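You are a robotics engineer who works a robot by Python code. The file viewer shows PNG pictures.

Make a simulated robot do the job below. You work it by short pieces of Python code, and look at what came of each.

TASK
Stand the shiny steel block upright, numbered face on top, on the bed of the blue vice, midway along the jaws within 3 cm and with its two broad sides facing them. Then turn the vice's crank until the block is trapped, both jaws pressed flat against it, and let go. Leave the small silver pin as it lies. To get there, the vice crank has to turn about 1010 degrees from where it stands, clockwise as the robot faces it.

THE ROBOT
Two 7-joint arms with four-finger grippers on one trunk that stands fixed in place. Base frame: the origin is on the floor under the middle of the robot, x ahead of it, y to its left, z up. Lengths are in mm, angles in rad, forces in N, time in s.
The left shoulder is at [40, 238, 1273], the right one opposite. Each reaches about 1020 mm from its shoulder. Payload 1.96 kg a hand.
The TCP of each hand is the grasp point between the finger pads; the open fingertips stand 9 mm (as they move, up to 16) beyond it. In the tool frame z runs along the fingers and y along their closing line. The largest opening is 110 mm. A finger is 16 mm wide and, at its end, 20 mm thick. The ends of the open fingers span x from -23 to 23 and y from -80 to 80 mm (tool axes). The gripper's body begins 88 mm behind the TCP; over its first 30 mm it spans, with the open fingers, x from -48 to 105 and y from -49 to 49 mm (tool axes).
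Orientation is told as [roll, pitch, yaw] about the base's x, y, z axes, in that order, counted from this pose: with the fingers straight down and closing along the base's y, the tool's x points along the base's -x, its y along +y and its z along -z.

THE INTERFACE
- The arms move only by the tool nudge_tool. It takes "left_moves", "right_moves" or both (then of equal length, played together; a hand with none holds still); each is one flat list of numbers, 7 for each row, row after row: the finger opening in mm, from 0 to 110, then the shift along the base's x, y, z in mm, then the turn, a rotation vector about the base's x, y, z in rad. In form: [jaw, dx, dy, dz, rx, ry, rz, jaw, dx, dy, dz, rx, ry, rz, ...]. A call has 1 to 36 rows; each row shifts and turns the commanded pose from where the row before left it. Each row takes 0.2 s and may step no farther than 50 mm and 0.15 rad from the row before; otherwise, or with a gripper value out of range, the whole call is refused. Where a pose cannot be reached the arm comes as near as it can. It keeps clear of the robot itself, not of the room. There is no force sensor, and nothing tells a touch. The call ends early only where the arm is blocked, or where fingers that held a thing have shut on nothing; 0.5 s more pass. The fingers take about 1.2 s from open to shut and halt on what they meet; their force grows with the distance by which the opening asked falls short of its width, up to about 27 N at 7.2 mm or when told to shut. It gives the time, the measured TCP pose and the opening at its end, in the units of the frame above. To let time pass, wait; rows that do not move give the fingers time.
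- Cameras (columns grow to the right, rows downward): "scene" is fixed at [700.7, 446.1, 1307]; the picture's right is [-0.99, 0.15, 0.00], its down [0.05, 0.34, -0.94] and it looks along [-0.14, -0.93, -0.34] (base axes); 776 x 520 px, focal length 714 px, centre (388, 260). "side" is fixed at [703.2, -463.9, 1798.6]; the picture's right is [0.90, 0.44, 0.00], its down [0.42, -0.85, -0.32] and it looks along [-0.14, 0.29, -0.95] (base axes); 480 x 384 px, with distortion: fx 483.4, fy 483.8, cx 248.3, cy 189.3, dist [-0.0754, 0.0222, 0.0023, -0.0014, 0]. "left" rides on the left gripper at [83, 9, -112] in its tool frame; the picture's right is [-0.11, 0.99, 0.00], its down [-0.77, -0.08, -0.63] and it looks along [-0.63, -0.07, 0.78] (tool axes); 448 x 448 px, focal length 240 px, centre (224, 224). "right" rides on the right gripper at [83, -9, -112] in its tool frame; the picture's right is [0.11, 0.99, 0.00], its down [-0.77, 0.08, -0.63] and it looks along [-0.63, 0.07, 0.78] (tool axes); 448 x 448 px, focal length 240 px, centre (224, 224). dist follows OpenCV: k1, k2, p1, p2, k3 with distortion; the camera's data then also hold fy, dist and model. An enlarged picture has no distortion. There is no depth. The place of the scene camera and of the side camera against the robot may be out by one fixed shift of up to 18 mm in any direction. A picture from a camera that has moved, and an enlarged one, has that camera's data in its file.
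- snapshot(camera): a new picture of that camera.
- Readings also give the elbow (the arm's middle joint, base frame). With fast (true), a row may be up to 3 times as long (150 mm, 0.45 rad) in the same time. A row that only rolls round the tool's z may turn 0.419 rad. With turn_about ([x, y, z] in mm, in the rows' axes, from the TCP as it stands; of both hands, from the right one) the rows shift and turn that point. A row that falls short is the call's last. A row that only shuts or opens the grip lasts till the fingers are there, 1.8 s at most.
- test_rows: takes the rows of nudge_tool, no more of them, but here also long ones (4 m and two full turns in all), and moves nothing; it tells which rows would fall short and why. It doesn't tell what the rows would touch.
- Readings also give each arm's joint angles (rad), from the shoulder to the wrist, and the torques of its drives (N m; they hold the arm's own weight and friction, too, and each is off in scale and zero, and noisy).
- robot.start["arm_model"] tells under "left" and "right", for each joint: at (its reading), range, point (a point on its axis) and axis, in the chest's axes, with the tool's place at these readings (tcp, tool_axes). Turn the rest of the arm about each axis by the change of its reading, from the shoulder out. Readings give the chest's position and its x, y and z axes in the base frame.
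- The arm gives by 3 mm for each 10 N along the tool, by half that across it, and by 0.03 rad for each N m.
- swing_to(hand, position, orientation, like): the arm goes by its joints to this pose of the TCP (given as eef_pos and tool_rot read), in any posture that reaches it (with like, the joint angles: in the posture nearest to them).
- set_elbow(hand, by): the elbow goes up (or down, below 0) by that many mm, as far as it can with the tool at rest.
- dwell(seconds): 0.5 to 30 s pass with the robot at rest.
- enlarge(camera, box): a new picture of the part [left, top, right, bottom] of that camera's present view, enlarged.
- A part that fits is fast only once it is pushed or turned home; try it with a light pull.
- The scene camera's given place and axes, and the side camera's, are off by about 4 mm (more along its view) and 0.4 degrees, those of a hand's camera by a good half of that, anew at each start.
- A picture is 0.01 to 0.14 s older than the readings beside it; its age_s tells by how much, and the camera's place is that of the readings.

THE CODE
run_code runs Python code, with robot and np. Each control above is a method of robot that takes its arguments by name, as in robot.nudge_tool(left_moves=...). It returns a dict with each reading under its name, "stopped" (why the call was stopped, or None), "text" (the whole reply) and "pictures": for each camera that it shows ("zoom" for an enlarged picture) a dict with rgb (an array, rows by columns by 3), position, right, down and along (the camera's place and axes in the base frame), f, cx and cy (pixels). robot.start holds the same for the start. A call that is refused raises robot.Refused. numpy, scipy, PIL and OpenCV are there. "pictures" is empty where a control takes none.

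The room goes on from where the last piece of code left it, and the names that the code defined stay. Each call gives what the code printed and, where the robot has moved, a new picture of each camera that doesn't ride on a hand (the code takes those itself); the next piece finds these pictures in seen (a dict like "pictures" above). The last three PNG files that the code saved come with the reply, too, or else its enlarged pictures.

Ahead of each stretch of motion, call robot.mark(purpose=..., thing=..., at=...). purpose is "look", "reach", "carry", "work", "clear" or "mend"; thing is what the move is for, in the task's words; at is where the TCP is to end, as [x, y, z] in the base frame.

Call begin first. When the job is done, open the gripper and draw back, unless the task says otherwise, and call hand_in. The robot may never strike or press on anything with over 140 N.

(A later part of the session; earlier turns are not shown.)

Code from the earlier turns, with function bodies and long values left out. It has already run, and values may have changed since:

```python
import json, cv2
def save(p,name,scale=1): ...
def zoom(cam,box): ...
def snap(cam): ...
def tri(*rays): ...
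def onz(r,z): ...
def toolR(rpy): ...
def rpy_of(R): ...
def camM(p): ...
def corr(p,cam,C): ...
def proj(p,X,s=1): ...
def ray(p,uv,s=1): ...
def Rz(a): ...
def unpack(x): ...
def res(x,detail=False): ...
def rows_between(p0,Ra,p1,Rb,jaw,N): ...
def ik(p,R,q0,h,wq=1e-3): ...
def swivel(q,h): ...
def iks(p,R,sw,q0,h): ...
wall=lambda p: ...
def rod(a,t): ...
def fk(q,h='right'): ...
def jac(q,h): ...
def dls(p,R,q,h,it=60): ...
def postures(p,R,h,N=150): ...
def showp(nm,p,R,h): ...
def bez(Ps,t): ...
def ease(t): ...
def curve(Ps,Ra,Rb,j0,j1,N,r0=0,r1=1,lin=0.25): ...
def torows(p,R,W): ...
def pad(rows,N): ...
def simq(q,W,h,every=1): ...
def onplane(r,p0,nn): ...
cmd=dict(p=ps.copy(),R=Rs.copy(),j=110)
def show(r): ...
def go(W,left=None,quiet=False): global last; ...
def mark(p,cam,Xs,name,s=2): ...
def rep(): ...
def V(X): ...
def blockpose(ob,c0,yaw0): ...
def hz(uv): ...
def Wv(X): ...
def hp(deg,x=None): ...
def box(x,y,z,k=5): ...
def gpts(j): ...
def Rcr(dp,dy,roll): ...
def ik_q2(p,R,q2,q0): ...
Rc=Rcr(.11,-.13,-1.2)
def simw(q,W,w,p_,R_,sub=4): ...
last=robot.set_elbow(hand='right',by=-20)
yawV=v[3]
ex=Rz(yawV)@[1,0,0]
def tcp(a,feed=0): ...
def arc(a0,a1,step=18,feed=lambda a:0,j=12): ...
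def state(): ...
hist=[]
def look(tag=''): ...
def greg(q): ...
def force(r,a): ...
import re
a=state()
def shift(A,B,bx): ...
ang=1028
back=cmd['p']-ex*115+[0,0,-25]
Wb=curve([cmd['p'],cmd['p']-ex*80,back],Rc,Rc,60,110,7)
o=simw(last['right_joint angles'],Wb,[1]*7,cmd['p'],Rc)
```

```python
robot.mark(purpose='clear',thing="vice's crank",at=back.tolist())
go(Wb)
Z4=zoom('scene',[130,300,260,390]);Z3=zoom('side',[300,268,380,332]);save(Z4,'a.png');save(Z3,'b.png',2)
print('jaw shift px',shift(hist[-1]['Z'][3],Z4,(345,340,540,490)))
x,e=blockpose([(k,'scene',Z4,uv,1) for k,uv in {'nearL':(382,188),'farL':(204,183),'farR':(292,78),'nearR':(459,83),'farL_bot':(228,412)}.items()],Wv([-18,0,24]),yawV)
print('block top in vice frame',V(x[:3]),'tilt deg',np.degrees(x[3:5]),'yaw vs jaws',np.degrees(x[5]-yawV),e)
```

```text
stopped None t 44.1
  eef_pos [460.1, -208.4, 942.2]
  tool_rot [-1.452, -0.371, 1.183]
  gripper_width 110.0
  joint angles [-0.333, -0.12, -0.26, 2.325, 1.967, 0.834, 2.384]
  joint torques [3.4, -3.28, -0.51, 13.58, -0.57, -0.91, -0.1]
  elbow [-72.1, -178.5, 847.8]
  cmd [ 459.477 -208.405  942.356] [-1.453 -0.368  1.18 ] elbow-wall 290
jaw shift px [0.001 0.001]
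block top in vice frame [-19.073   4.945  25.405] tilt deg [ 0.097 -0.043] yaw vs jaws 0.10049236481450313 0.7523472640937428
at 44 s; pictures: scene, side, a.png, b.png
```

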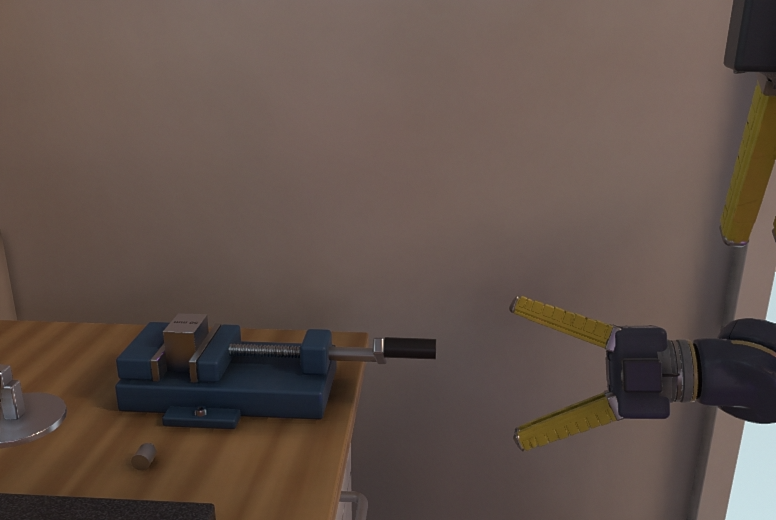

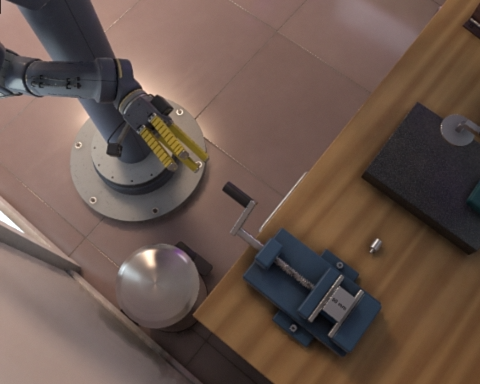

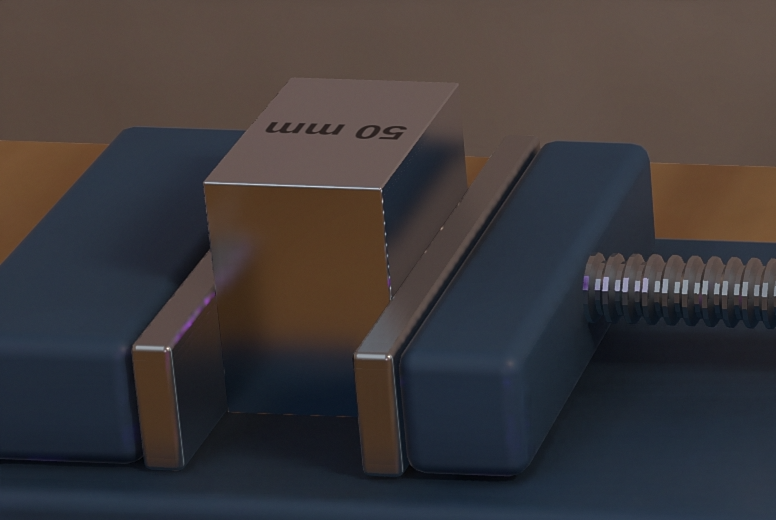

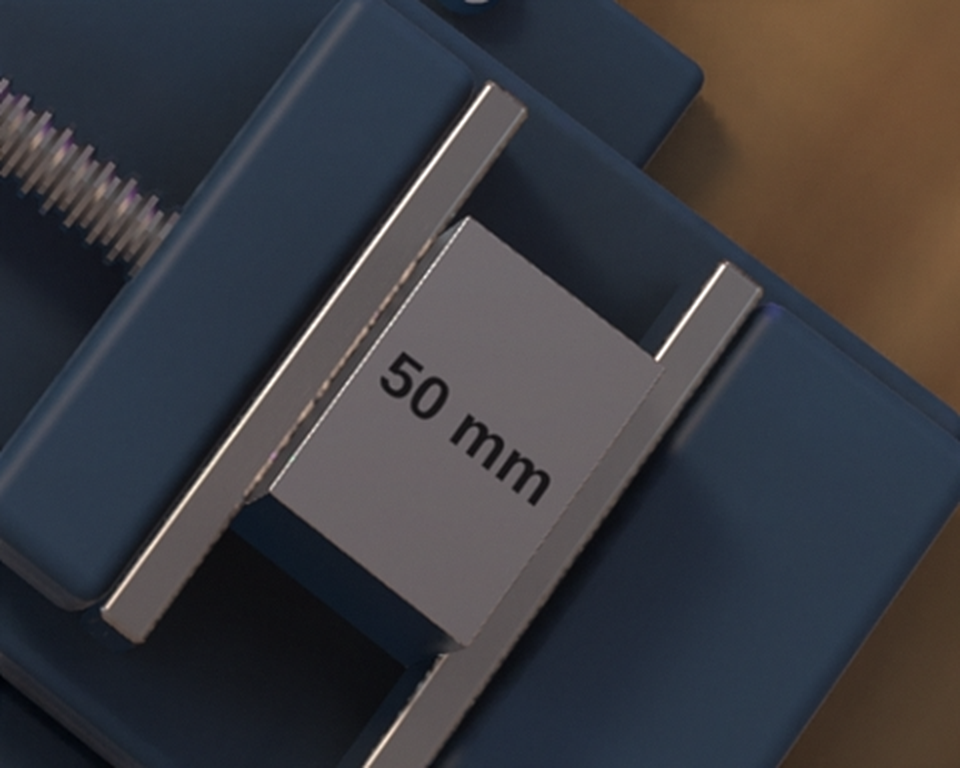

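Request:
hand_in()

```text
Handed in.
```

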